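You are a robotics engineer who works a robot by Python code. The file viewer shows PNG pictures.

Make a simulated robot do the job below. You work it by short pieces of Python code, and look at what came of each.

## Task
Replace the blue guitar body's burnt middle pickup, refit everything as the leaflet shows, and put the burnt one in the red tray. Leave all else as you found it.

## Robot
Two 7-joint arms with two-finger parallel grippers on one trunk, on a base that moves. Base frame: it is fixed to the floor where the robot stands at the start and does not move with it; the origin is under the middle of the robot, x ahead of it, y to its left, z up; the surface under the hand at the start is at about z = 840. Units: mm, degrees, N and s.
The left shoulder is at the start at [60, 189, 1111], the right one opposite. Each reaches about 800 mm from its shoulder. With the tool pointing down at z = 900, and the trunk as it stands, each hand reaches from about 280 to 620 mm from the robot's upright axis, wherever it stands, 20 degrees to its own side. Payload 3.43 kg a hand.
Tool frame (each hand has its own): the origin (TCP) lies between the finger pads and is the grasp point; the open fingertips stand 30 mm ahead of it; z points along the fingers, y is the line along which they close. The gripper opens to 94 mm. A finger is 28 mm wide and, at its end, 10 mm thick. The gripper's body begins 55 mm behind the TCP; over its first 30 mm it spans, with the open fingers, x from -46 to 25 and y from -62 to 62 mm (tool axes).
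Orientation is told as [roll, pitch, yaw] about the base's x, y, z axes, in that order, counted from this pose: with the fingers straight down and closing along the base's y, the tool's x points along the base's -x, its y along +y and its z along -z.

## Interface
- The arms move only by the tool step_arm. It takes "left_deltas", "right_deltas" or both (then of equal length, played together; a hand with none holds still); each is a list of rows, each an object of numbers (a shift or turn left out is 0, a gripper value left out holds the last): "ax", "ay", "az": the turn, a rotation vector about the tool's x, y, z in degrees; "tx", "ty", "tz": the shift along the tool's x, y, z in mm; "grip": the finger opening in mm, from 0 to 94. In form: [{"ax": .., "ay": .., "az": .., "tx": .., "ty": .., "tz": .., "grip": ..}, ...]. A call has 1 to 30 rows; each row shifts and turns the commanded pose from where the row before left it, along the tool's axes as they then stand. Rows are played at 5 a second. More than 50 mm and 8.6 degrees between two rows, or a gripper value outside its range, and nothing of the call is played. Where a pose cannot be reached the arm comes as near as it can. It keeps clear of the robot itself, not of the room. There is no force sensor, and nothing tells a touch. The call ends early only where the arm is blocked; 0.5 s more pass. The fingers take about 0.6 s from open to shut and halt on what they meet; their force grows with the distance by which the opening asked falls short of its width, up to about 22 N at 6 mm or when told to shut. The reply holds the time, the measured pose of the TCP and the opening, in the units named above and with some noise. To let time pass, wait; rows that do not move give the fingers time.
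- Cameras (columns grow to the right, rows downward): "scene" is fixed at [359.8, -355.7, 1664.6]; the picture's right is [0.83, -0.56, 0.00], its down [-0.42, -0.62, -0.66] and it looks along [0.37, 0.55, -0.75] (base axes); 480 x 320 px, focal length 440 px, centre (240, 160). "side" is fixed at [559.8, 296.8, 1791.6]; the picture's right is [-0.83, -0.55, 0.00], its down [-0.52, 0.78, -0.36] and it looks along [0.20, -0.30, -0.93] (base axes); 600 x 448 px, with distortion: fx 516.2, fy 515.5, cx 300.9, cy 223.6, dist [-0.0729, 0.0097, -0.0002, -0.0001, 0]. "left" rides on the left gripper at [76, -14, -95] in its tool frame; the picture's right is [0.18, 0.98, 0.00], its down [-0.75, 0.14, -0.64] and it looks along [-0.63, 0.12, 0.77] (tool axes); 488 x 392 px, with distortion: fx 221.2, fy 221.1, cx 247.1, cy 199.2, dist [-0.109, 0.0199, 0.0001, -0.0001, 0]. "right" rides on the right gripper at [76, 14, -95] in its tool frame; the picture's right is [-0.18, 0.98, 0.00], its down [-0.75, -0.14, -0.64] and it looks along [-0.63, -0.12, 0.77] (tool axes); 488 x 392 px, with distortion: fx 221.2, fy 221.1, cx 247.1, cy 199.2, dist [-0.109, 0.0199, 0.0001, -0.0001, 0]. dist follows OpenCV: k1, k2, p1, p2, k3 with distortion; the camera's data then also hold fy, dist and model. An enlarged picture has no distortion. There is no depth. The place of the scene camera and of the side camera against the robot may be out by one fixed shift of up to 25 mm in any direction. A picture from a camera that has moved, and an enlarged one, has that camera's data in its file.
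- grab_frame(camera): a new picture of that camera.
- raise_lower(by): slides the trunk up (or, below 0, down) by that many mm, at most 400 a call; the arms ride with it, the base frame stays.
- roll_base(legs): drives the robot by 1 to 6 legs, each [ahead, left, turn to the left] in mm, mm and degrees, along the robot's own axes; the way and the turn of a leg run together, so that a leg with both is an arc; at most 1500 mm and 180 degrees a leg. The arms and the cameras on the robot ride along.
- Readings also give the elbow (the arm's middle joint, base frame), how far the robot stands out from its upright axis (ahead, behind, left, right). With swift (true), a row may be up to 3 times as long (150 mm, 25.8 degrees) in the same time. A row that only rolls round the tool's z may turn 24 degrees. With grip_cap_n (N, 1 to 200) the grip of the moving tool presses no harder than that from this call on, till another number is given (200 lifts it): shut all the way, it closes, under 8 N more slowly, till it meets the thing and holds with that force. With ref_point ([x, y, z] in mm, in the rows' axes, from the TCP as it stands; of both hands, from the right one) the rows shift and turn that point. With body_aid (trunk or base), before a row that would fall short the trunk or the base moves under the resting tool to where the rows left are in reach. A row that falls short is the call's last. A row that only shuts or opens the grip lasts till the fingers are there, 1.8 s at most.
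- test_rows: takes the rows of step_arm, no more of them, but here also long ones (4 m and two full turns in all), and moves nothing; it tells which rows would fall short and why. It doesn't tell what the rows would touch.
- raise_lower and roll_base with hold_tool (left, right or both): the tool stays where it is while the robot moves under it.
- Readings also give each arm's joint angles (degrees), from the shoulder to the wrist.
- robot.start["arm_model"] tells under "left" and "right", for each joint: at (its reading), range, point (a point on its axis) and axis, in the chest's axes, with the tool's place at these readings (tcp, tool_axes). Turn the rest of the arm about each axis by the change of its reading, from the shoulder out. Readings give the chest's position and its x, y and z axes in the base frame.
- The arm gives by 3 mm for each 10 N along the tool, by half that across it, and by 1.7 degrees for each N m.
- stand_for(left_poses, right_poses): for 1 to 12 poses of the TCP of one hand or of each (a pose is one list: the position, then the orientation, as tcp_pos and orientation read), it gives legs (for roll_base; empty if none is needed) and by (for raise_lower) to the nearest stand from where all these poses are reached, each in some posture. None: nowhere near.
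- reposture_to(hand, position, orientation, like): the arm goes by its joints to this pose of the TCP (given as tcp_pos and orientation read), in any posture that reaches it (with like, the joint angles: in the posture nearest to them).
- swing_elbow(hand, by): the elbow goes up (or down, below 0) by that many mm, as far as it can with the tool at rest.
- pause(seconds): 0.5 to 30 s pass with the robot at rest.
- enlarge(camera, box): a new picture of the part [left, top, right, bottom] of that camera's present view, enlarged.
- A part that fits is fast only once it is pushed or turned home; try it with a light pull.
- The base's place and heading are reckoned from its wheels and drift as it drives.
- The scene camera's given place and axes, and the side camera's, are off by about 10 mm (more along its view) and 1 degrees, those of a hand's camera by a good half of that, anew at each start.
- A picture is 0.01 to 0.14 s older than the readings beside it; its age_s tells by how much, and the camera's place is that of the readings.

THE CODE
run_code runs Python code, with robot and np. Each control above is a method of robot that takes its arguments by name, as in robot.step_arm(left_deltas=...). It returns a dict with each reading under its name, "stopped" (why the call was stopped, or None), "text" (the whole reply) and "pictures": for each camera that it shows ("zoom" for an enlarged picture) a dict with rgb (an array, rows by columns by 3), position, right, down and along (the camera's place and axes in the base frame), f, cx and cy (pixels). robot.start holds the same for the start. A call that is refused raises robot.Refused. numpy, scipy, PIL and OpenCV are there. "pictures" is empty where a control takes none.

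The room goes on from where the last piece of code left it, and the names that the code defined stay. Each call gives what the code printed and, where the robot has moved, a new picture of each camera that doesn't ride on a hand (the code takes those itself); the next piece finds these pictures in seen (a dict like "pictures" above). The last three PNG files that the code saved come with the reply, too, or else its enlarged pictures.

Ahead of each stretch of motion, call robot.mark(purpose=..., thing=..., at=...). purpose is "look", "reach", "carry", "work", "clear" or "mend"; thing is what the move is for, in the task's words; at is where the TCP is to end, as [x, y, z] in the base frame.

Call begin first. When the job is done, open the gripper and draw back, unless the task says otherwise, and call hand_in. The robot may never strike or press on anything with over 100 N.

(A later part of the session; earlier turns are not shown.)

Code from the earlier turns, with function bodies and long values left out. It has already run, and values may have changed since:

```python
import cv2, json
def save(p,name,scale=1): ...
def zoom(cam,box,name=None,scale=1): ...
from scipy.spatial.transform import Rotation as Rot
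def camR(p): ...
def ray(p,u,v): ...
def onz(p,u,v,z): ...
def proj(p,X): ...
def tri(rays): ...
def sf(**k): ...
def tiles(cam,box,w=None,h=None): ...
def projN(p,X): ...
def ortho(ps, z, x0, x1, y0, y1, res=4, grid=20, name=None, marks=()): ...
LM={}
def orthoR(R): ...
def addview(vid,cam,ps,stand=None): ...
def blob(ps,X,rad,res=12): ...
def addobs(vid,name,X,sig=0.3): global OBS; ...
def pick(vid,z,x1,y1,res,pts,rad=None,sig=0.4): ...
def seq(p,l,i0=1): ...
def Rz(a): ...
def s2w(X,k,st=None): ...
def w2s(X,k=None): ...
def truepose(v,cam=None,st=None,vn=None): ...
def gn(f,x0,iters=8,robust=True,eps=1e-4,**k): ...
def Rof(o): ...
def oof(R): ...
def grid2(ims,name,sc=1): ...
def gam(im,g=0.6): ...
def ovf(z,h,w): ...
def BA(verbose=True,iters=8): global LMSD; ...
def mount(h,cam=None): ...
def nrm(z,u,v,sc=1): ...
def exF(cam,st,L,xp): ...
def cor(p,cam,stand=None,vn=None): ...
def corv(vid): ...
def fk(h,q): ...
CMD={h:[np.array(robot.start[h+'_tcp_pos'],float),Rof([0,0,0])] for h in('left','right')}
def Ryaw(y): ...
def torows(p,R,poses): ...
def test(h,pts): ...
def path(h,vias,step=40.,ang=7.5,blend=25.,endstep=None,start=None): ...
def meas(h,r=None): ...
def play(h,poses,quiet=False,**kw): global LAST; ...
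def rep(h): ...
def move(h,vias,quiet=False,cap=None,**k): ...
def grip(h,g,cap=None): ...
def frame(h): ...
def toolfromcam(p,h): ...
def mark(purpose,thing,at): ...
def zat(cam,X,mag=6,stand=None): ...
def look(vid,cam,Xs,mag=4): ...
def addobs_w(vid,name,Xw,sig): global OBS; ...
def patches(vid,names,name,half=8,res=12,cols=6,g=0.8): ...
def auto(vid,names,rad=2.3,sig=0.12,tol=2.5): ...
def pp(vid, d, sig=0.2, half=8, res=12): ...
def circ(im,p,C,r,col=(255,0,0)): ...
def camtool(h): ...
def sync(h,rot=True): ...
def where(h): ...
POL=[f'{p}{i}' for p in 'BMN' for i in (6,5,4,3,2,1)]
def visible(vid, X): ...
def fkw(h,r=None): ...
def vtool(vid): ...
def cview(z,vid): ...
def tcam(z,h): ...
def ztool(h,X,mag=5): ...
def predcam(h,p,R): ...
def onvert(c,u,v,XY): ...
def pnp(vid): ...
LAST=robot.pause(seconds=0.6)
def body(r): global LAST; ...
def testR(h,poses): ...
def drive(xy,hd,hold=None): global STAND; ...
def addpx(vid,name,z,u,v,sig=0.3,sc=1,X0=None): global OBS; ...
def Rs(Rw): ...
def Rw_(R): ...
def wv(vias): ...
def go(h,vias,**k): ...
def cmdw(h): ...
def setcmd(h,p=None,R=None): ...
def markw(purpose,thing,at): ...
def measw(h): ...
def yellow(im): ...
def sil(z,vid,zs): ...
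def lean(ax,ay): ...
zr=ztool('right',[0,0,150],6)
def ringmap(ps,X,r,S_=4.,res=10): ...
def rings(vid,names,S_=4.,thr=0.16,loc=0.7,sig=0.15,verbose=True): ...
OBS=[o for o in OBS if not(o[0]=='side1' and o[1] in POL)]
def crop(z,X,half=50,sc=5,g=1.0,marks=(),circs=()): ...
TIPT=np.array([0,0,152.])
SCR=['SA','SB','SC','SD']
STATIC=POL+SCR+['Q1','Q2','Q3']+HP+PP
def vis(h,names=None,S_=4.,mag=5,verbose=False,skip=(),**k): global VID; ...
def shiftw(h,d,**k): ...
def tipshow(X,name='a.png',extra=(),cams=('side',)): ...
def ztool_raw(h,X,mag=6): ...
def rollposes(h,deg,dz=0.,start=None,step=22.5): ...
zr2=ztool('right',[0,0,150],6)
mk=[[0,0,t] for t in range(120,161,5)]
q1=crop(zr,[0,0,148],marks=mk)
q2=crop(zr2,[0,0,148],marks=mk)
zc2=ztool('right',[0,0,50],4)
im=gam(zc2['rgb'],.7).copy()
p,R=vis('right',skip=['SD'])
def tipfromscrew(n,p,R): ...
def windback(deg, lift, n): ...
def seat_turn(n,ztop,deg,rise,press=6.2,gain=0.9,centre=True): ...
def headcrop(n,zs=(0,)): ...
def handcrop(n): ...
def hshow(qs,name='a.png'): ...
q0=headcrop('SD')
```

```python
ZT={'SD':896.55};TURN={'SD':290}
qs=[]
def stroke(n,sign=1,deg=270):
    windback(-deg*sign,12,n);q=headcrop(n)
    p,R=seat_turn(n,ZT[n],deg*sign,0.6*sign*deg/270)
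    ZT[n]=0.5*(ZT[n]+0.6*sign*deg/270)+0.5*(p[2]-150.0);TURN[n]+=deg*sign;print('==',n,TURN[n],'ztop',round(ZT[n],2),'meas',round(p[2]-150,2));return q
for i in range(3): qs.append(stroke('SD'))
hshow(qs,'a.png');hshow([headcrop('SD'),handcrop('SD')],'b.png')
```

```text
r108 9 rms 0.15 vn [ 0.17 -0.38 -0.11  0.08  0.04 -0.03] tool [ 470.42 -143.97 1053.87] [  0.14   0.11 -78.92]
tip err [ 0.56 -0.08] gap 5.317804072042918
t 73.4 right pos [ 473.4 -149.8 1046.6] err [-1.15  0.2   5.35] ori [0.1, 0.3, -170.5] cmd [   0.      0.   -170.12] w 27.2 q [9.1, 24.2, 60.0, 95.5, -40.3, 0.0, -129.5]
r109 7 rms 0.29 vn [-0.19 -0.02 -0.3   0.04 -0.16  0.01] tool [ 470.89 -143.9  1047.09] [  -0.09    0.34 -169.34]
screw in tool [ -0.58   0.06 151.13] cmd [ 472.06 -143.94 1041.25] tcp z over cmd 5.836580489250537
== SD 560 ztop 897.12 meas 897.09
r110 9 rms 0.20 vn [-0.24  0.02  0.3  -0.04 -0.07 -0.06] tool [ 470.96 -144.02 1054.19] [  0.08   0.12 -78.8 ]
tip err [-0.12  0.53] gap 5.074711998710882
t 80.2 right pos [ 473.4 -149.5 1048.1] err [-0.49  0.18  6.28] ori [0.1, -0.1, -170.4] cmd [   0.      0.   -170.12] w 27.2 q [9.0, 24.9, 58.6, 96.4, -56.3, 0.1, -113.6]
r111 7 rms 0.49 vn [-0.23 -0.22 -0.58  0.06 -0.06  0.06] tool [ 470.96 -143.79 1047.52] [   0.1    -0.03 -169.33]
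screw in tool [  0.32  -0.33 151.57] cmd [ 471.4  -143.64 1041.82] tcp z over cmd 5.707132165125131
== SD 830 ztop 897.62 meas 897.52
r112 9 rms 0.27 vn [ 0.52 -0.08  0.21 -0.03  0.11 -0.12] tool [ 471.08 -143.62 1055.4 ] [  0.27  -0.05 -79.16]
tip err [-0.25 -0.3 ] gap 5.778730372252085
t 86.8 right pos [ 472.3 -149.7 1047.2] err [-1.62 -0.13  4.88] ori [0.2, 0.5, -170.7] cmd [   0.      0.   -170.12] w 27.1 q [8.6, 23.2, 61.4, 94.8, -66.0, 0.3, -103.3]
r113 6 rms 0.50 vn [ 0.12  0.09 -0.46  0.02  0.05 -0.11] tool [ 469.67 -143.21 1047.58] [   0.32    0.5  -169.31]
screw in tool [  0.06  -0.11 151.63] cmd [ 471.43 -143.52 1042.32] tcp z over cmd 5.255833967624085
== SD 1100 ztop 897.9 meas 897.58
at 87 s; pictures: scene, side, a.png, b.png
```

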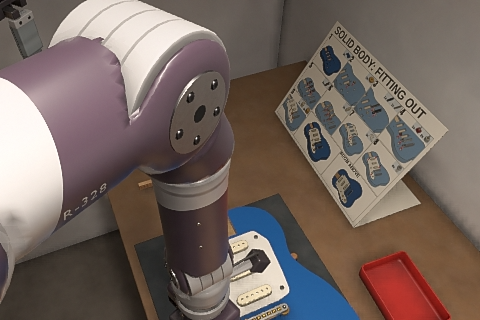

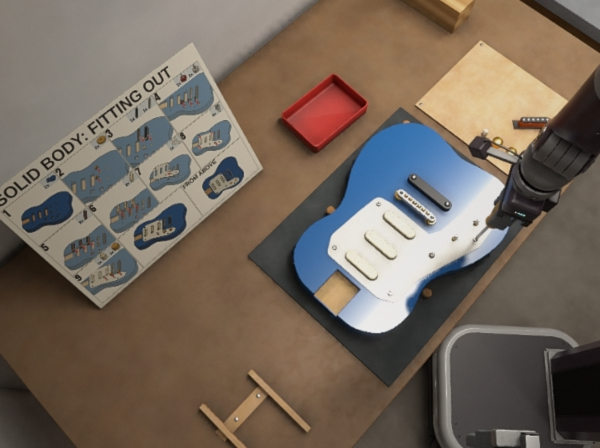

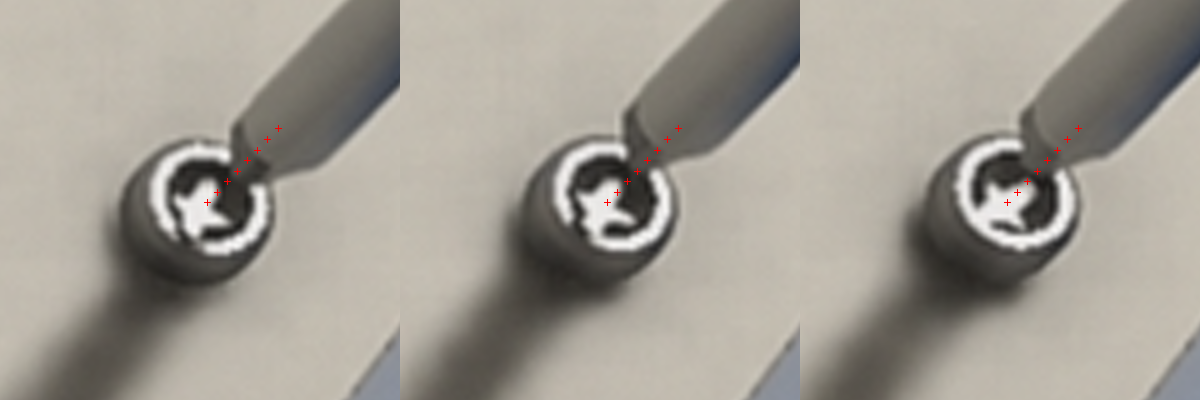

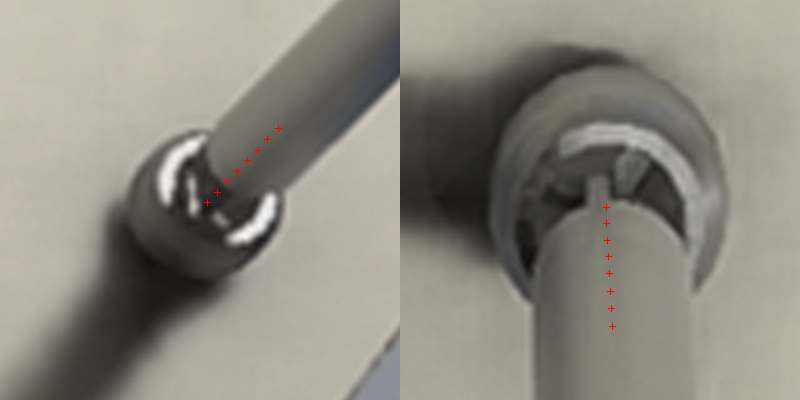

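```python
shiftw('right',[0,0,24],step=7,endstep=7)
p,R=vis('right',skip=SCR)
X=LM['SD'];q=crop(cor(zat('side',X,6),'side'),X+[0,0,6],half=60,sc=4,marks=[X+[0,0,k] for k in range(0,26,2)])
q2=crop(cview(ztool_raw('right',TIPT),VID),X+[0,0,6],half=60,sc=4,marks=[X+[0,0,k] for k in range(0,26,2)])
hshow([q,q2])
```

```text
t 87.9 right pos [ 472.2 -148.8 1067.8] err [-1.72  0.77  1.48] ori [-0.1, 0.3, -170.6] cmd [   0.      0.   -170.12] w 27.1 q [8.9, 22.9, 54.4, 102.4, -66.3, 0.0, -103.3]
r114 4 rms 0.77 vn [-1.09  0.11 -0.3  -0.05  0.09 -0.02] tool [ 470.22 -144.02 1067.95] [  -0.13    0.29 -169.3 ]
at 88 s; pictures: scene, side, a.png
```

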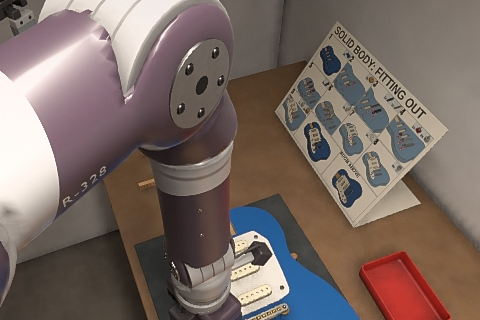

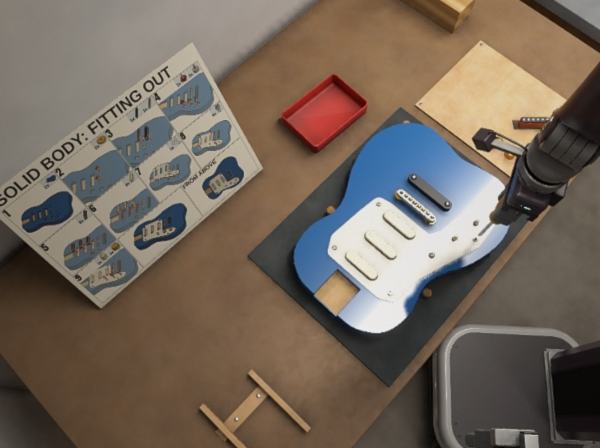

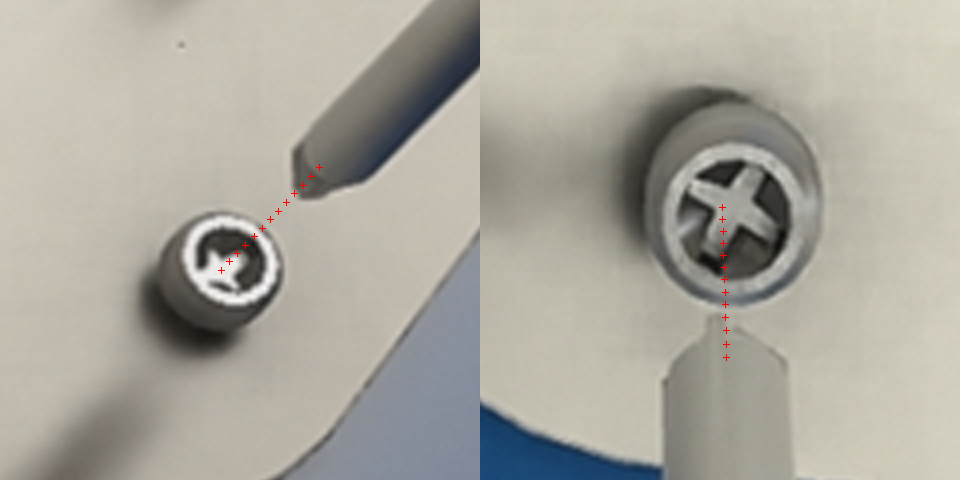

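```python
def yawpath(h,pts,step=40.,endstep=6,blend=25):
    # pts: (world pos, unwrapped world yaw); first entry gives the present unwrapped yaw
    y0=pts[0];vias=[];pprev=cmdw(h)[0]
    for P,y in pts[1:]:
        P=np.array(P,float);k=max(1,int(np.ceil(abs(y-y0)/150)))
        for i in range(1,k+1): vias.append((pprev+(P-pprev)*i/k,y0+(y-y0)*i/k))
        pprev,y0=P,y
    return path(h,wv(vias),step=step,ang=22,endstep=endstep,blend=blend)
def yawnow(h): return oof(cmdw(h)[1])[2]
def tst(h,P):
    out=robot.test_rows(**{h+'_deltas':torows(*CMD[h],P[:30])})['text'];print(len(P),out[:300]);return 'every row' in out
STATIC.remove('SD');OBS=[o for o in OBS if not(o[1]=='SD' and o[0][1:].isdigit() and int(o[0][1:])>100)]
patches('side1',['SA','SB','SC','SD'],'a.png',half=5,res=25,cols=4)
sb=LM['SB'];markw('reach','pickguard screw',sb+[0,0,158])
P=yawpath('right',[191,([490,-140,1085],150),([640,-110,1080],-85),(sb+[0,0,158],-104)])
if tst('right',P): play('right',P)
print([l for l in LAST['text'].split('\n') if 'allow' in l])
p,R=vis('right');print(p+R@TIPT-sb)
hshow([headcrop('SB'),handcrop('SB')],'b.png')
```

```text
16 every row is in reach
Traceback (most recent call last):
  File "code60", line 17, in <module>
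    if tst('right',P): play('right',P)
                       ~~~~^^^^^^^^^^^
  File "code19", line 36, in play
    r=robot.step_arm(**{h+'_deltas':torows(*CMD[h],ch)},**kw);LAST=r;LOG.append({k:v for k,v in r.items() if k!='pictures'})
Refused: row 1 steps farther than a row can; nothing moved
at 88 s; pictures: scene, side, a.png
```

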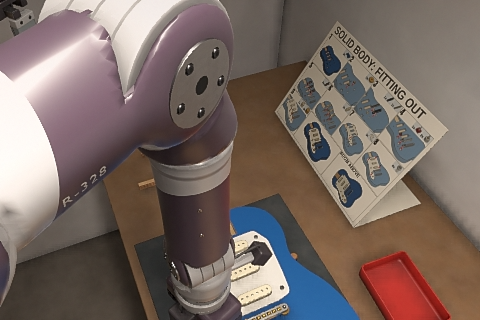

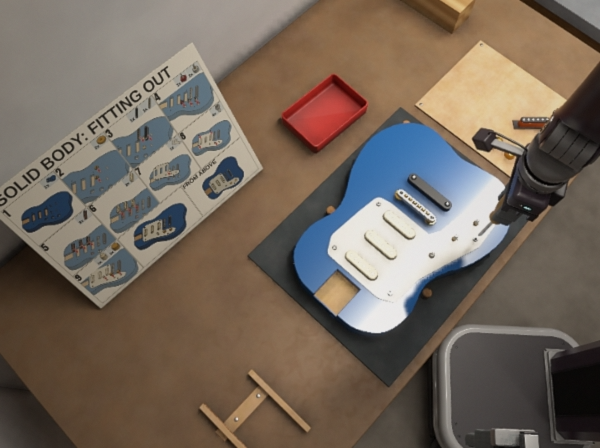

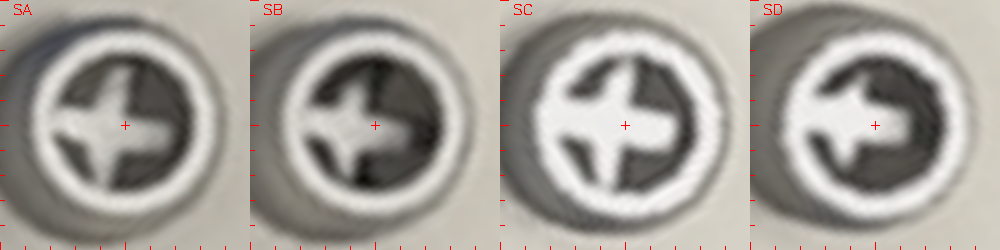

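```python
play('right',P,swift=True)
print([l for l in LAST['text'].split('\n') if 'allow' in l])
p,R=vis('right');print(p+R@TIPT-sb)
hshow([headcrop('SB'),handcrop('SB')],'b.png')
```

```text
t 92.0 right pos [ 662.5 -117.3 1056.4] err [ 0.32 -1.3   2.42] ori [0.0, 0.1, -105.3] cmd [   0.      0.   -105.23] w 27.1 q [13.2, 68.3, -4.1, 90.8, 0.2, 24.9, 120.7]
["right joints allow a turn about the tool's z of: [50.0, -290.0]"]
r115 19 rms 0.47 vn [-0.9  -0.16 -0.29  0.12  0.1   0.01] tool [ 658.54 -107.06 1057.07] [   0.12    0.18 -104.02]
[-0.05 -0.67  9.08]
at 92 s; pictures: scene, side, b.png
```

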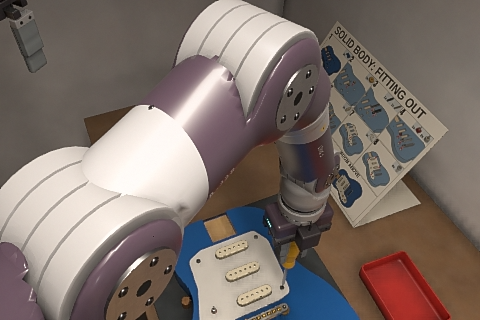

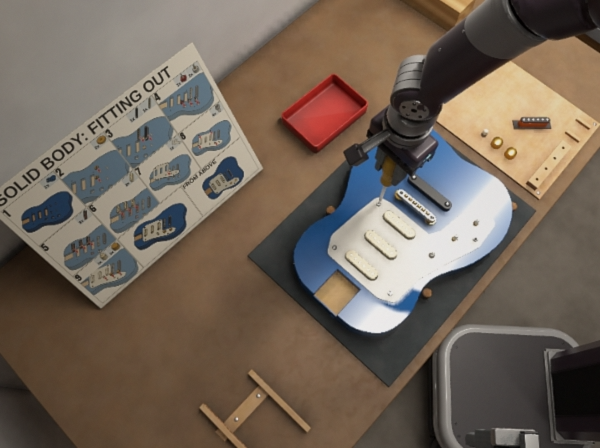

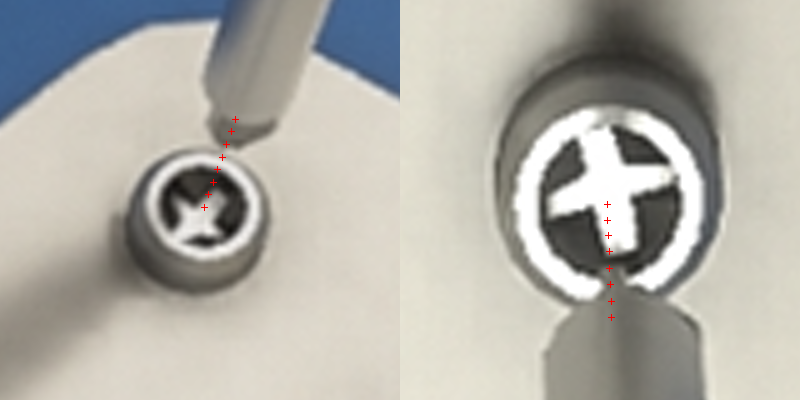

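```python
def seat_turn(n,ztop,deg,rise,press=6.0,gain=0.9,pose=None):
    p,R=pose or vis('right',skip=SCR);tip=p+R@TIPT;e=LM[n]-tip
    pc,Rc=cmdw('right');dz=p[2]-pc[2];pc[2]+=dz*0.8;setcmd('right',pc)
    print('tip err',e[:2],'gap %.1f dz %.1f'%(tip[2]-ztop,dz))
    zt=ztop+150.0-press;d=np.array([e[0],e[1],0])*gain
    a=pc+d;a[2]=min(pc[2],ztop+154);b=a.copy();b[2]=ztop+149;c=a.copy();c[2]=zt
    P=[(a,Rc),(b,Rc),(c,Rc)];k=int(np.ceil(abs(deg)/22.5-1e-6));off=R@np.r_[TIPT[:2],0]
    for i in range(1,k+1): P.append((c+[0,0,rise*i/k]+off*min(1,i/4),Rc@Rot.from_euler('z',-deg*i/k,degrees=True).as_matrix()))
    play('right',[(w2s(a),Rs(b),None) for a,b in P],quiet=True)
    p,R=vis('right',skip=SCR);t=tipfromscrew(n,p,R);print('screw in tool',t,'over cmd %.1f'%(p[2]-cmdw('right')[0][2]),'J7',LAST['right_joint angles'][6],'w',LAST['right_gripper_width'])
    return p,R
def first(n,deg,pose=None,sign=1,z0=None):
    ZT[n]=z0 or LM[n][2];TURN[n]=0
    p,R=seat_turn(n,ZT[n],deg*sign,0.6*sign*deg/270,pose=pose);ZT[n]=0.5*(ZT[n]+0.6*sign*deg/270)+0.5*(p[2]-150.0);TURN[n]+=deg*sign
    print('==',n,TURN[n],'ztop',round(ZT[n],2),'meas',round(p[2]-150,2))
STATIC.remove('SB');markw('work','pickguard screw',sb+[0,0,150])
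first('SB',288,(p,R));qs=[handcrop('SB')]
for i in range(2): stroke('SB');qs.append(handcrop('SB'))
hshow(qs,'a.png');hshow([headcrop('SB')],'b.png')
```

```text
tip err [0.05 0.67] gap 9.1 dz 3.1
r116 10 rms 0.42 vn [ 0.18  0.16  0.54 -0.09 -0.25  0.12] tool [ 657.38 -106.2  1044.51] [   0.27    0.3  -176.6 ]
screw in tool [  0.78  -0.88 148.53] over cmd 3.9 J7 -165.6 w 27.2
== SB 288 ztop 895.57 meas 894.51
r117 15 rms 0.68 vn [-0.82 -0.88 -0.26  0.07  0.08 -0.04] tool [ 659.34 -105.79 1052.09] [  0.15   0.09 -86.02]
tip err [ 0.14 -1.12] gap 4.5 dz -0.5
r118 22 rms 0.82 vn [-0.29 -0.17  0.2   0.    0.08  0.06] tool [ 657.33 -105.84 1045.41] [   0.      0.4  -176.38]
dropped ['H2', 'H3']
r118 20 rms 0.45 vn [-0.24 -0.66  0.12 -0.1   0.07  0.05] tool [ 657.58 -105.9  1045.3 ] [  -0.03    0.3  -176.37]
screw in tool [  0.55   0.19 149.32] over cmd 5.1 J7 -166.6 w 27.2
== SB 558 ztop 895.73 meas 895.3
r119 18 rms 0.74 vn [-1.21 -0.23 -1.34  0.04  0.13  0.03] tool [ 658.74 -106.34 1052.65] [  0.19  -0.08 -85.97]
tip err [-0.47  0.03] gap 4.9 dz 0.5
r120 10 rms 0.91 vn [ 0.2   0.26  0.39  0.01  0.11 -0.  ] tool [ 658.84 -106.1  1044.78] [   0.13   -0.03 -176.42]
dropped ['H3']
r120 9 rms 0.38 vn [0.17 0.44 0.36 0.06 0.1  0.01] tool [ 658.79 -106.07 1044.85] [   0.15    0.02 -176.44]
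screw in tool [  0.09  -0.52 148.87] over cmd 4.5 J7 -166.6 w 27.1
== SB 828 ztop 895.59 meas 894.85
at 109 s; pictures: scene, side, a.png, b.png
```

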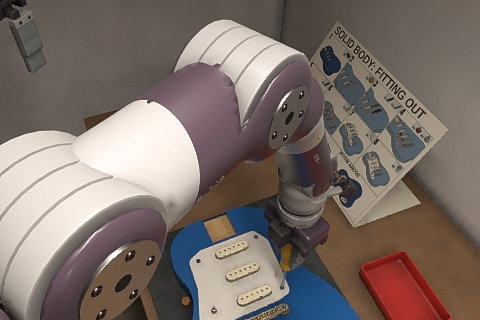

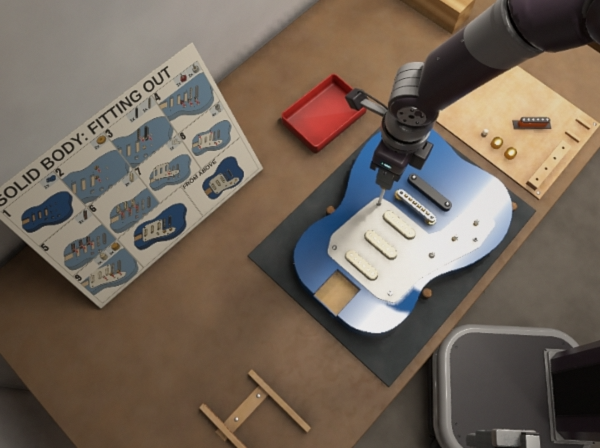

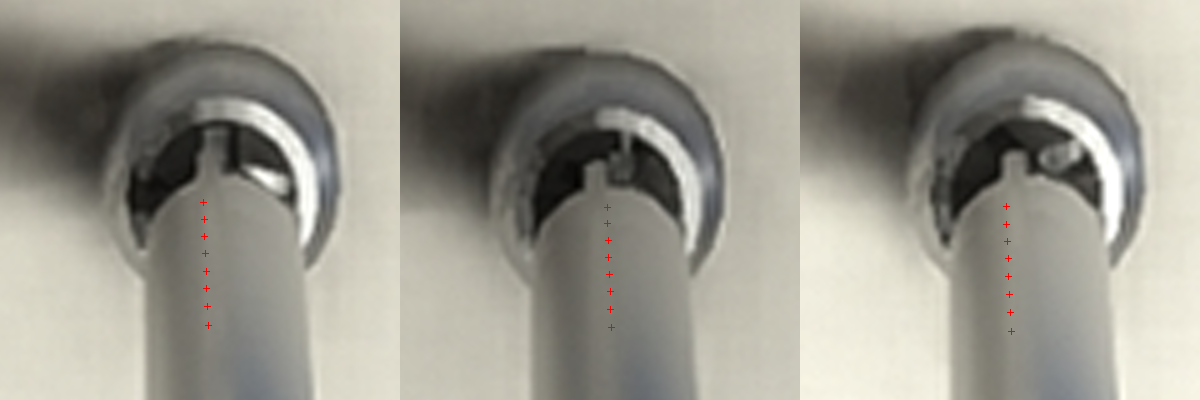

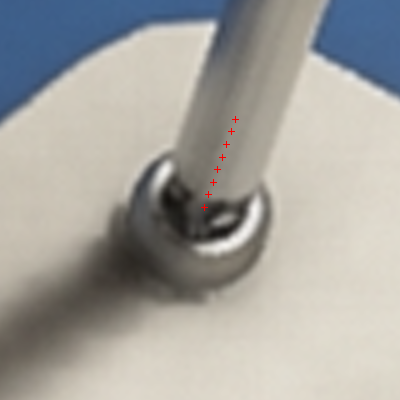

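```python
def handleview():
    z=ztool('right',[0,0,50],4);im=gam(z['rgb'],.7).copy()
    for t,r in((62,11.5),(45,10.5),(17,14)): circ(im,z,[0,0,t],r)
    return im
zr3=ztool('right',[0,0,150],6);q_in=crop(zr3,[0,0,148],half=40,marks=mk)
TIPT[:2]=[0,0]
windback(-270,12,'SB')
p,R=vis('right',skip=SCR,verbose=True)
zr4=ztool('right',[0,0,150],6)
X=LM['SB'];qs=crop(cor(zat('scene',X,6),'scene'),X,half=40,sc=5,marks=[X+[0,0,k] for k in range(0,16,2)]+[p+R@[0,0,152]])
hshow([headcrop('SB'),qs,handcrop('SB')],'a.png');hshow([crop(zr,[0,0,148],half=40,marks=mk),q_in,crop(zr4,[0,0,148],half=40,marks=mk)],'b.png');save(handleview(),'c.png',1.6)
print(p+R@[0,0,152]-X)
```

```text
B6(1.96,-0.54|0.28) B5(1.89,-0.52|0.28) B4(1.75,-0.60|0.27) B3(1.76,-0.51|0.27) B2(1.75,-0.53|0.26) B1(1.77,-0.54|0.27) M6(1.84,-0.67|0.29) M5(1.87,-0.70|0.28) M4(1.78,-0.68|0.26) M3(1.89,-0.67|0.26) M2(1.88,-0.71|0.26) M1(1.81,-0.72|0.25) Q1(1.55,-0.32|0.27) Q2(1.42,-0.30|0.29) Q3(1.65,-0.49|0.28) 
r121 15 rms 0.58 vn [-2.18 -0.   -0.53  0.06  0.14 -0.06] tool [ 657.89 -105.83 1053.27] [  0.13  -0.07 -85.8 ]
[-0.68 -0.07  5.29]
at 113 s; pictures: scene, side, a.png, b.png, c.png
```

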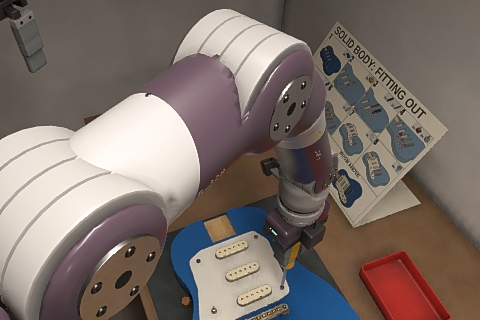

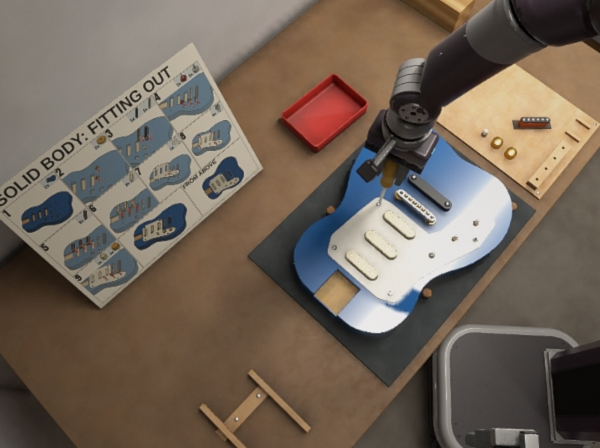

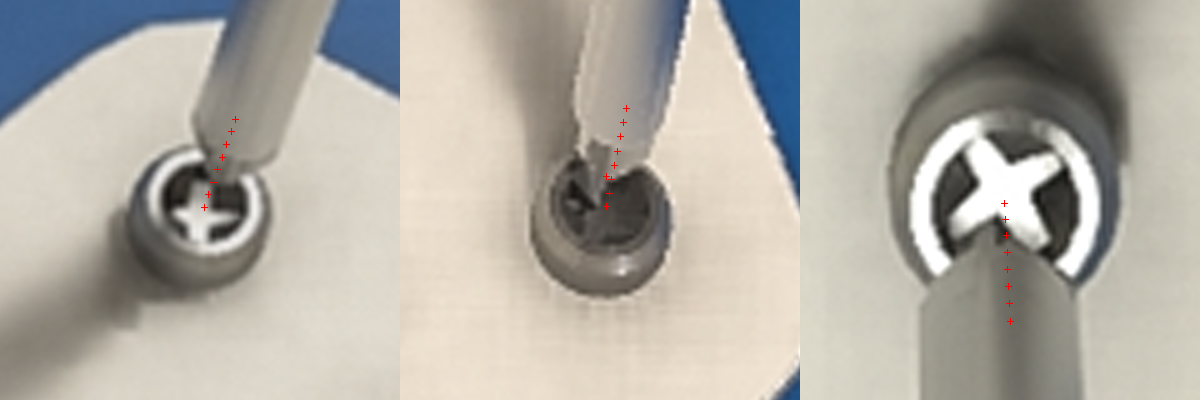

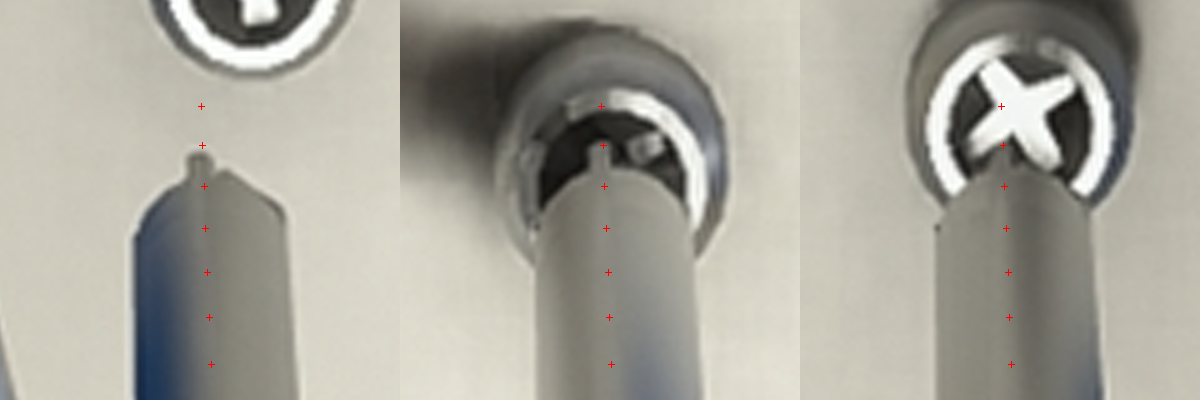

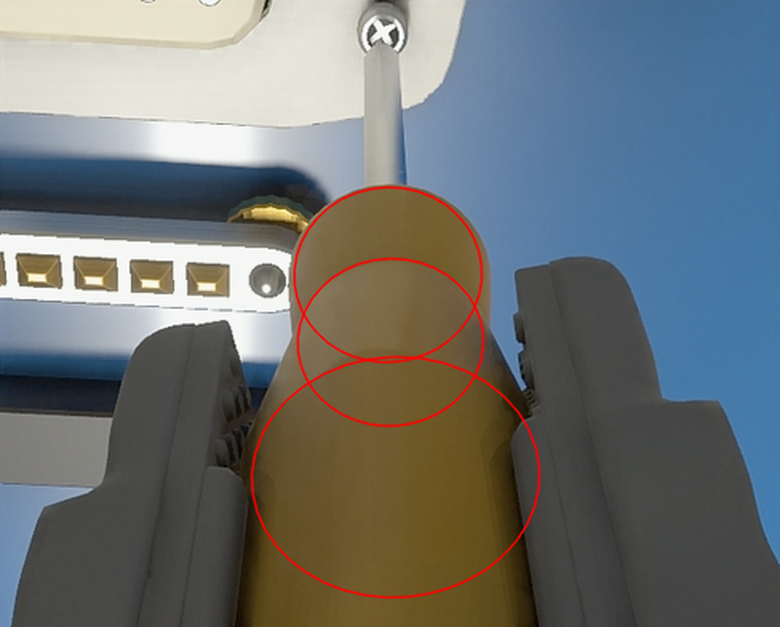

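```python
def ringpos(ps,X,rs=(2.85,3.65),S_=3):
    m=0
    for r in rs: mm,ax=ringmap(ps,X,r,S_,res=20) if False else ringmap(ps,X,r,S_);m=m+mm
    a,b=np.unravel_index(m.argmax(),m.shape)
    da=.5*(m[a-1,b]-m[a+1,b])/(m[a-1,b]-2*m[a,b]+m[a+1,b]);db=.5*(m[a,b-1]-m[a,b+1])/(m[a,b-1]-2*m[a,b]+m[a,b+1])
    return -np.array([ax[a]+da/10,ax[b]+db/10]),m[a,b]
REF={n:ringpos(corv('side1'),LM[n])[0] for n in SCR}
def rise(n,show=None):
    z=cor(zat('side',LM[n],6),'side');d,s=ringpos([z],LM[n]);d=d-REF[n]
    v=LM[n]-z['position'];k=v[:2]/-v[2];h=d@k/(k@k);lat=np.cross(k/np.linalg.norm(k),d)
    print('rise',n,'%.2f lat %.2f score %.2f'%(h,lat,s));return h,z
out=[]
for n in SCR:
    h,z=rise(n);X=LM[n]
    out.append(np.vstack([cv2.resize(ortho(ps,X[2],X[0]-7,X[0]+7,X[1]-7,X[1]+7,20,grid=0),(280,280)) for ps in(corv('side1'),[z])]))
save(np.hstack(out),'a.png')
for v in('r115',VID):
    ps=corv(v) if v=='r115' else [cview(ztool_raw('right',TIPT),v)]
    d,s=ringpos(ps,LM['SB']);vv=LM['SB']-ps[0]['position'];k=vv[:2]/-vv[2];print(v,d,s,d@k/(k@k))
```

```text
rise SA 0.44 lat 0.10 score 0.93
rise SB 0.83 lat 0.02 score 0.63
rise SC -0.15 lat -0.00 score 0.79
rise SD 2.13 lat 0.03 score 0.79
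r115 [ 0.08 -0.04] 0.6269481890902069 0.010656899385494042
r121 [ 0.02 -0.22] 0.4603640322472917 0.7311583854792613
at 113 s; pictures: a.png
```

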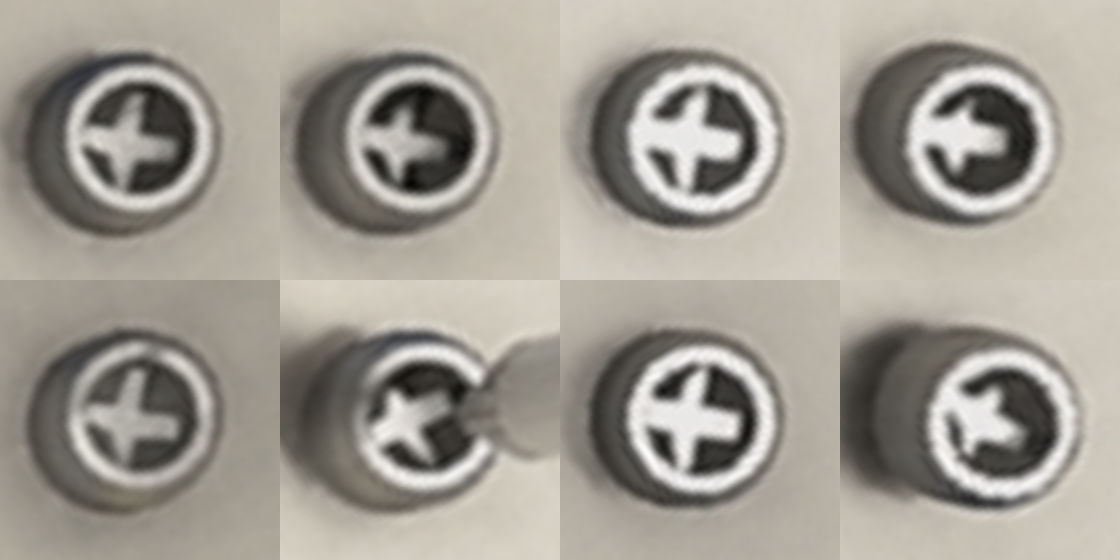

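```python
ZT['SB']=896.8;TURN['SB']=394;TIPT[:]=[0.77,0,150.1]
markw('mend','screwdriver',[*LM['SB'][:2],1026])
e=LM['SB']-(p+R@TIPT);pc,Rc=cmdw('right');pc[2]=p[2];setcmd('right',pc);print(e)
off=R@np.r_[TIPT[:2],0]
a=pc+[e[0],e[1],-3];b=a.copy();b[2]=ZT['SB']+148.1-1.0
go('right',[(a,Rc),(b,Rc)],step=4,endstep=3,blend=1)
c=b+off;c[2]=ZT['SB']+131.5-2.5
P=[(w2s(b+(c-b)*k/6),Rs(Rc),0) for k in range(0,7)]
play('right',P,grip_cap_n=4)
play('right',[(CMD['right'][0],CMD['right'][1],0)]*2,grip_cap_n=200)
p,R=vis('right',skip=SCR);print('screw in tool',R.T@(LM['SB']+[0,0,.8]-p),'over',p[2]-cmdw('right')[0][2])
save(handleview(),'c.png',1.6);f=frame('right');save(gam(f['rgb'],.7),'b.png',1.5)
hshow([headcrop('SB'),handcrop('SB')],'a.png')
```

```text
[ 0.74 -0.7  -7.18]
t 113.6 right pos [ 663.  -117.1 1044.9] err [-0.85 -0.86  1.  ] ori [0.2, 0.0, -87.2] cmd [  0.     0.   -87.23] w 27.1 q [13.2, 61.6, 15.3, 77.1, 0.1, 25.9, 102.7]
t 115.4 right pos [ 661.5 -115.5 1030. ] err [-2.31 -0.03  4.2 ] ori [-0.1, 0.0, -87.8] cmd [  0.     0.   -87.23] w 27.6 q [13.0, 64.3, 15.2, 74.9, 0.0, 25.5, 103.4]
t 115.8 right pos [ 661.2 -115.6 1029.9] err [-2.61 -0.13  4.1 ] ori [0.0, 0.0, -87.8] cmd [  0.     0.   -87.23] w 26.9 q [13.1, 64.3, 15.3, 75.0, 0.1, 25.3, 103.3]
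r122 15 rms 0.59 vn [-1.13 -0.47 -0.7   0.08  0.18  0.07] tool [ 658.41 -105.72 1030.47] [  0.23   0.1  -86.36]
screw in tool [ -0.46  -0.03 133.69] over 4.669251112795109
at 116 s; pictures: scene, side, c.png, b.png, a.png
```

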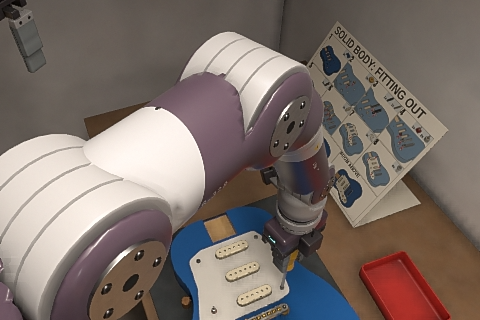

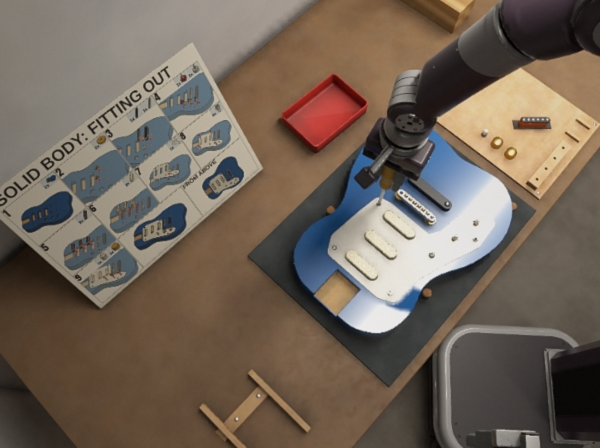

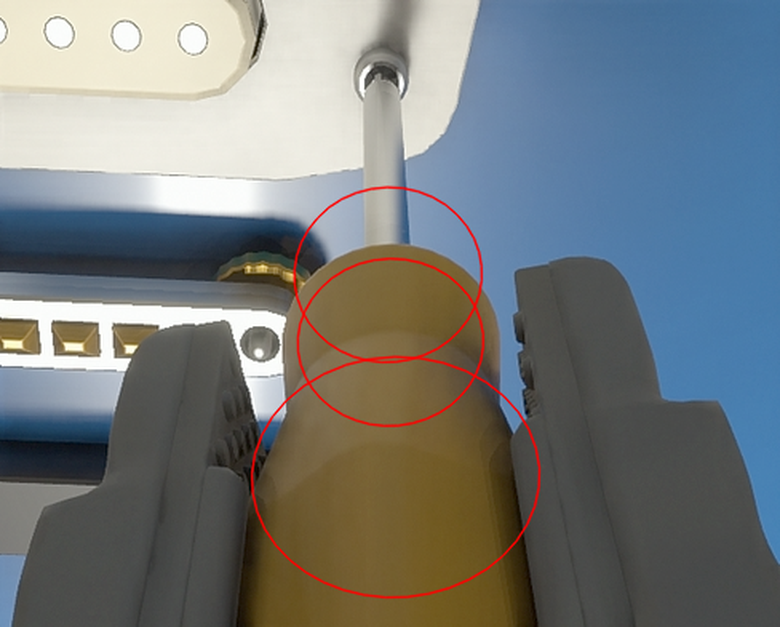

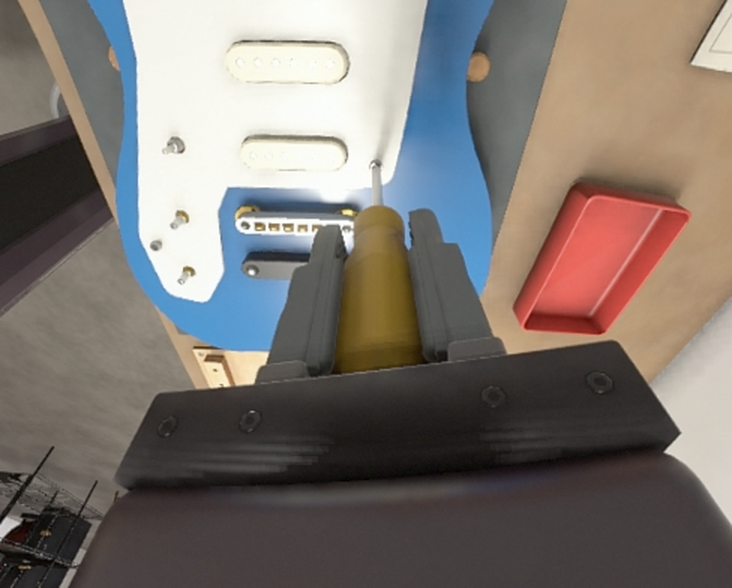

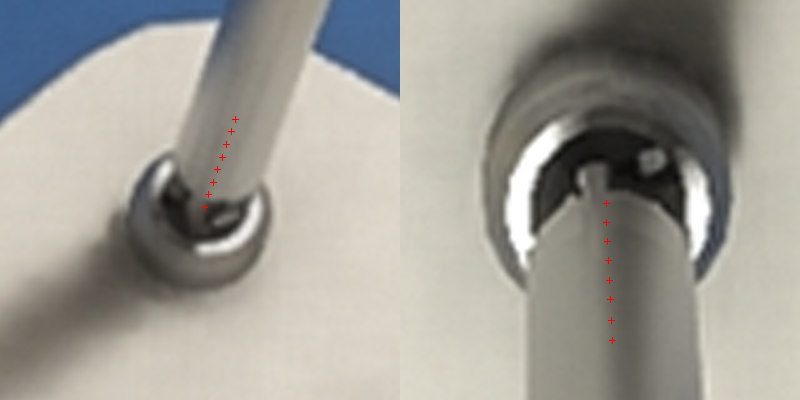

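```python
SEAT=133.6;TIPT[:]=[-0.46,0,135.5]
def turnrows(c,Rc,deg,rise_,off=np.zeros(3),step=22.5):
    k=int(np.ceil(abs(deg)/step-1e-6))
    return [(c+[0,0,rise_*i/k]+off*min(1,i/4),Rc@Rot.from_euler('z',-deg*i/k,degrees=True).as_matrix()) for i in range(1,k+1)]
def playw(h,P,**k): return play(h,[(w2s(q[0]),Rs(q[1]),q[2] if len(q)>2 else None) for q in P],**k)
GUIT=POL+['Q1','Q2','Q3']
def endcheck(n):
    p,R=vis('right',GUIT);t=R.T@(np.r_[LM[n][:2],ZT[n]]-p)
    print('screw in tool',t,'over cmd %.1f'%(p[2]-cmdw('right')[0][2]),'J7',LAST['right_joint angles'][6],'w',LAST['right_gripper_width']);return p,R,t
markw('work','pickguard screw',[*LM['SB'][:2],1031])
c,Rc=cmdw('right');c[2]=1022
playw('right',[(c,Rc),(c,Rc)]+turnrows(c,Rc,270,0.6),quiet=True)
p,R,t=endcheck('SB');h,_=rise('SB')
hshow([headcrop('SB'),handcrop('SB')],'a.png')
```

```text
r123 12 rms 0.16 vn [ 0.07  0.72  0.14 -0.15 -0.05  0.06] tool [ 659.   -105.9  1030.71] [  -0.09    0.05 -176.19]
screw in tool [ -0.19   0.22 133.91] over cmd 8.1 J7 -167.3 w 26.9
rise SB 1.62 lat 0.01 score 0.41
at 119 s; pictures: scene, side, a.png
```

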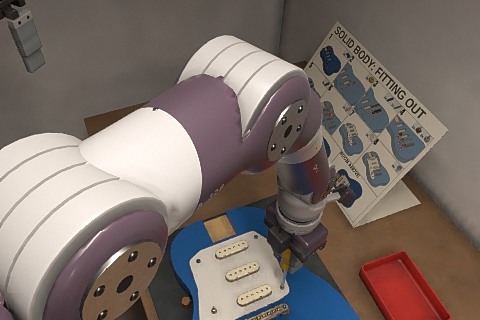

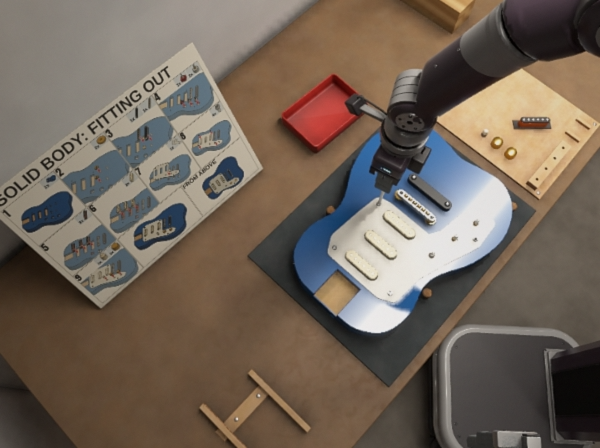

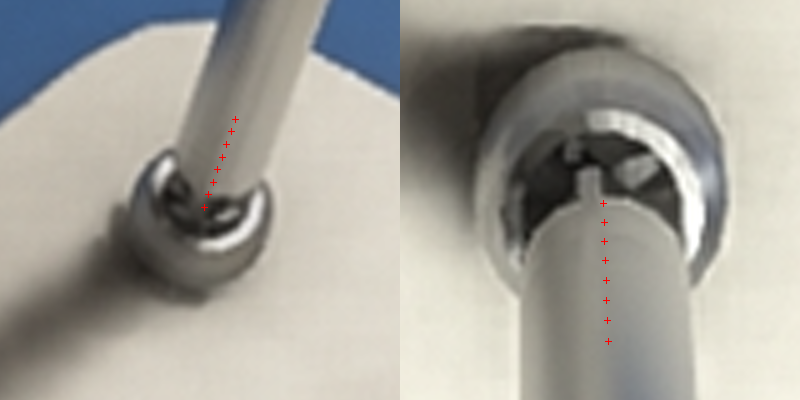

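```python
ZT['SB']=897.4;TURN['SB']=664;TIPT[:2]=t[:2]
def seat_turn(n,deg,press=8.0,gain=0.9,pose=None,rise_=None,step=22.5):
    ztop=ZT[n];p,R=pose or vis('right',GUIT);tip=p+R@TIPT;e=LM[n]-tip
    pc,Rc=cmdw('right');dz=p[2]-pc[2];pc[2]+=dz*0.8;setcmd('right',pc)
    print('tip err',e[:2],'gap %.1f dz %.1f'%(tip[2]-ztop,dz))
    d=np.array([e[0],e[1],0])*gain
    a=pc+d;a[2]=min(pc[2],ztop+SEAT+4);b=a.copy();b[2]=ztop+SEAT-1.5;c=a.copy();c[2]=ztop+SEAT-press
    playw('right',[(a,Rc),(b,Rc),(c,Rc),(c,Rc)]+turnrows(c,Rc,deg,0.8*deg/360 if rise_ is None else rise_,R@np.r_[TIPT[:2],0],step),quiet=True)
    p,R,t=endcheck(n);TIPT[:2]=t[:2];TURN[n]+=deg;return p,R
def stroke(n,deg=270,back=None):
    windback(-(back or deg),14,n);h0,_=rise(n);q=headcrop(n)
    p,R=seat_turn(n,deg);ZT[n]=0.5*(ZT[n]+0.8*deg/360)+0.5*(p[2]-SEAT)
    print('==',n,TURN[n],'ztop %.2f meas %.2f'%(ZT[n],p[2]-SEAT));return q,handcrop(n)
qs=[]
for i in range(2): qs+=list(stroke('SB'))
rise('SB');grid2(qs,'a.png')
```

```text
rise SB 1.32 lat 0.03 score 0.63
r124 15 rms 0.51 vn [-0.58 -0.22 -0.88  0.06  0.17  0.  ] tool [ 658.42 -106.95 1037.66] [  0.07   0.05 -85.83]
tip err [0.1  1.07] gap 4.8 dz 1.1
r125 12 rms 0.18 vn [ 0.13 -0.03 -0.25 -0.   -0.03  0.06] tool [ 659.42 -105.3  1031.32] [   0.03   -0.19 -176.16]
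screw in tool [ -0.1    0.52 133.92] over cmd 7.7 J7 -167.0 w 27.0
== SB 934 ztop 897.86 meas 897.72
rise SB 2.01 lat 0.04 score 0.66
r126 15 rms 0.48 vn [-1.04 -0.21 -0.92  0.07  0.14 -0.07] tool [ 658.85 -105.52 1038.1 ] [  0.07   0.05 -86.04]
tip err [-0.61 -0.46] gap 4.7 dz 0.5
r127 12 rms 0.18 vn [-0.82 -0.09  0.4   0.01 -0.09 -0.06] tool [ 658.89 -105.72 1031.96] [   0.07    0.04 -176.21]
screw in tool [ -0.07   0.03 134.1 ] over cmd 7.9 J7 -166.7 w 27.0
== SB 1204 ztop 898.41 meas 898.36
rise SB 2.74 lat 0.04 score 0.39
at 133 s; pictures: scene, side, a.png
```

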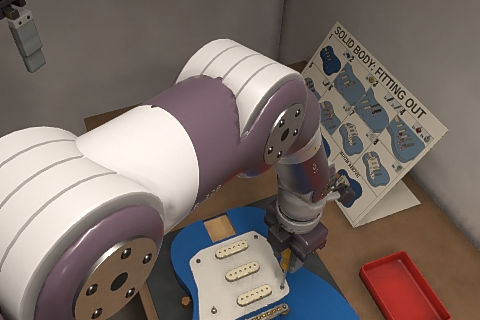

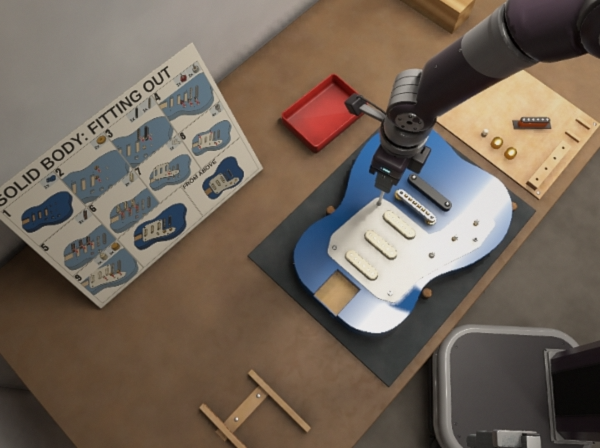

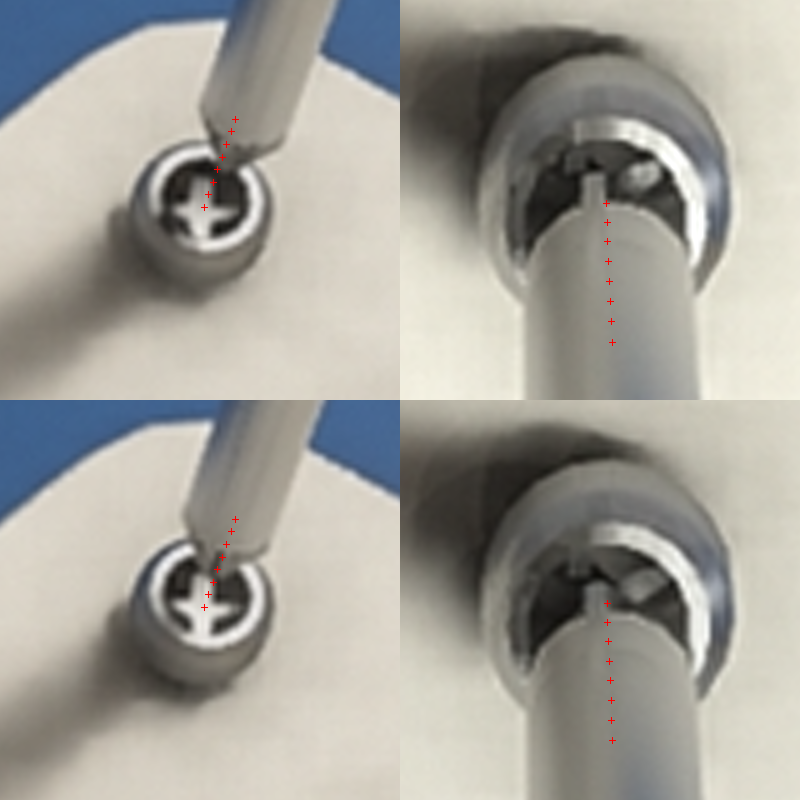

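```python
def unscrew(n,maxs=4,hprev=None):
    qs=[]
    for i in range(maxs):
        z0=ZT[n];q=stroke(n);h,_=rise(n);qs+=list(q)
        if hprev is not None and h-hprev<0.25 and ZT[n]-z0<0.45: print('stopped rising');break
        hprev=h
    return qs
def strip(qs,name='a.png',cols=4,sc=0.75):
    ims=[q['rgb'] for q in qs]
    while len(ims)%cols: ims.append(np.zeros_like(ims[0]))
    save(np.vstack([np.hstack(ims[i:i+cols]) for i in range(0,len(ims),cols)]),name,sc)
qs=unscrew('SB',3,2.74);strip(qs)
```

```text
rise SB 2.51 lat 0.04 score 0.58
r128 15 rms 0.47 vn [-0.87  0.08  0.2  -0.02  0.16  0.03] tool [ 657.74 -106.82 1038.78] [  0.34   0.11 -85.84]
tip err [0.35 0.65] gap 4.9 dz 0.7
r129 12 rms 0.14 vn [ 0.    0.67  0.03 -0.12 -0.02 -0.02] tool [ 658.54 -105.57 1032.46] [  -0.01    0.11 -176.19]
screw in tool [  0.1    0.4  134.05] over cmd 7.8 J7 -166.9 w 27.0
== SB 1474 ztop 898.93 meas 898.86
rise SB 3.25 lat 0.03 score 0.36
rise SB 3.11 lat 0.05 score 0.57
r130 15 rms 0.55 vn [-0.34 -0.5   0.35 -0.01  0.11  0.06] tool [ 658.23 -106.3  1039.09] [  0.36   0.25 -85.83]
tip err [-0.52 -0.41] gap 4.7 dz 0.5
r131 12 rms 0.21 vn [-0.78 -0.14  0.84  0.01 -0.03 -0.01] tool [ 658.59 -105.81 1032.97] [   0.04    0.07 -176.26]
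screw in tool [  0.17   0.04 134.03] over cmd 7.8 J7 -166.7 w 26.9
== SB 1744 ztop 899.45 meas 899.37
rise SB 3.92 lat 0.03 score 0.35
rise SB 3.73 lat 0.04 score 0.62
r132 15 rms 0.44 vn [-0.32  0.18 -0.63 -0.05  0.11  0.  ] tool [ 658.63 -106.26 1040.35] [  0.22  -0.   -86.15]
tip err [-0.26  0.14] gap 5.4 dz 1.2
r133 12 rms 0.17 vn [-0.73  0.22  0.23 -0.06 -0.07 -0.03] tool [ 658.6  -106.19 1033.2 ] [  -0.26    0.17 -176.47]
screw in tool [ -0.06   0.36 133.75] over cmd 7.5 J7 -166.9 w 26.9
== SB 2014 ztop 899.82 meas 899.60
rise SB 4.11 lat 0.43 score 0.36
stopped rising
at 154 s; pictures: scene, side, a.png
```

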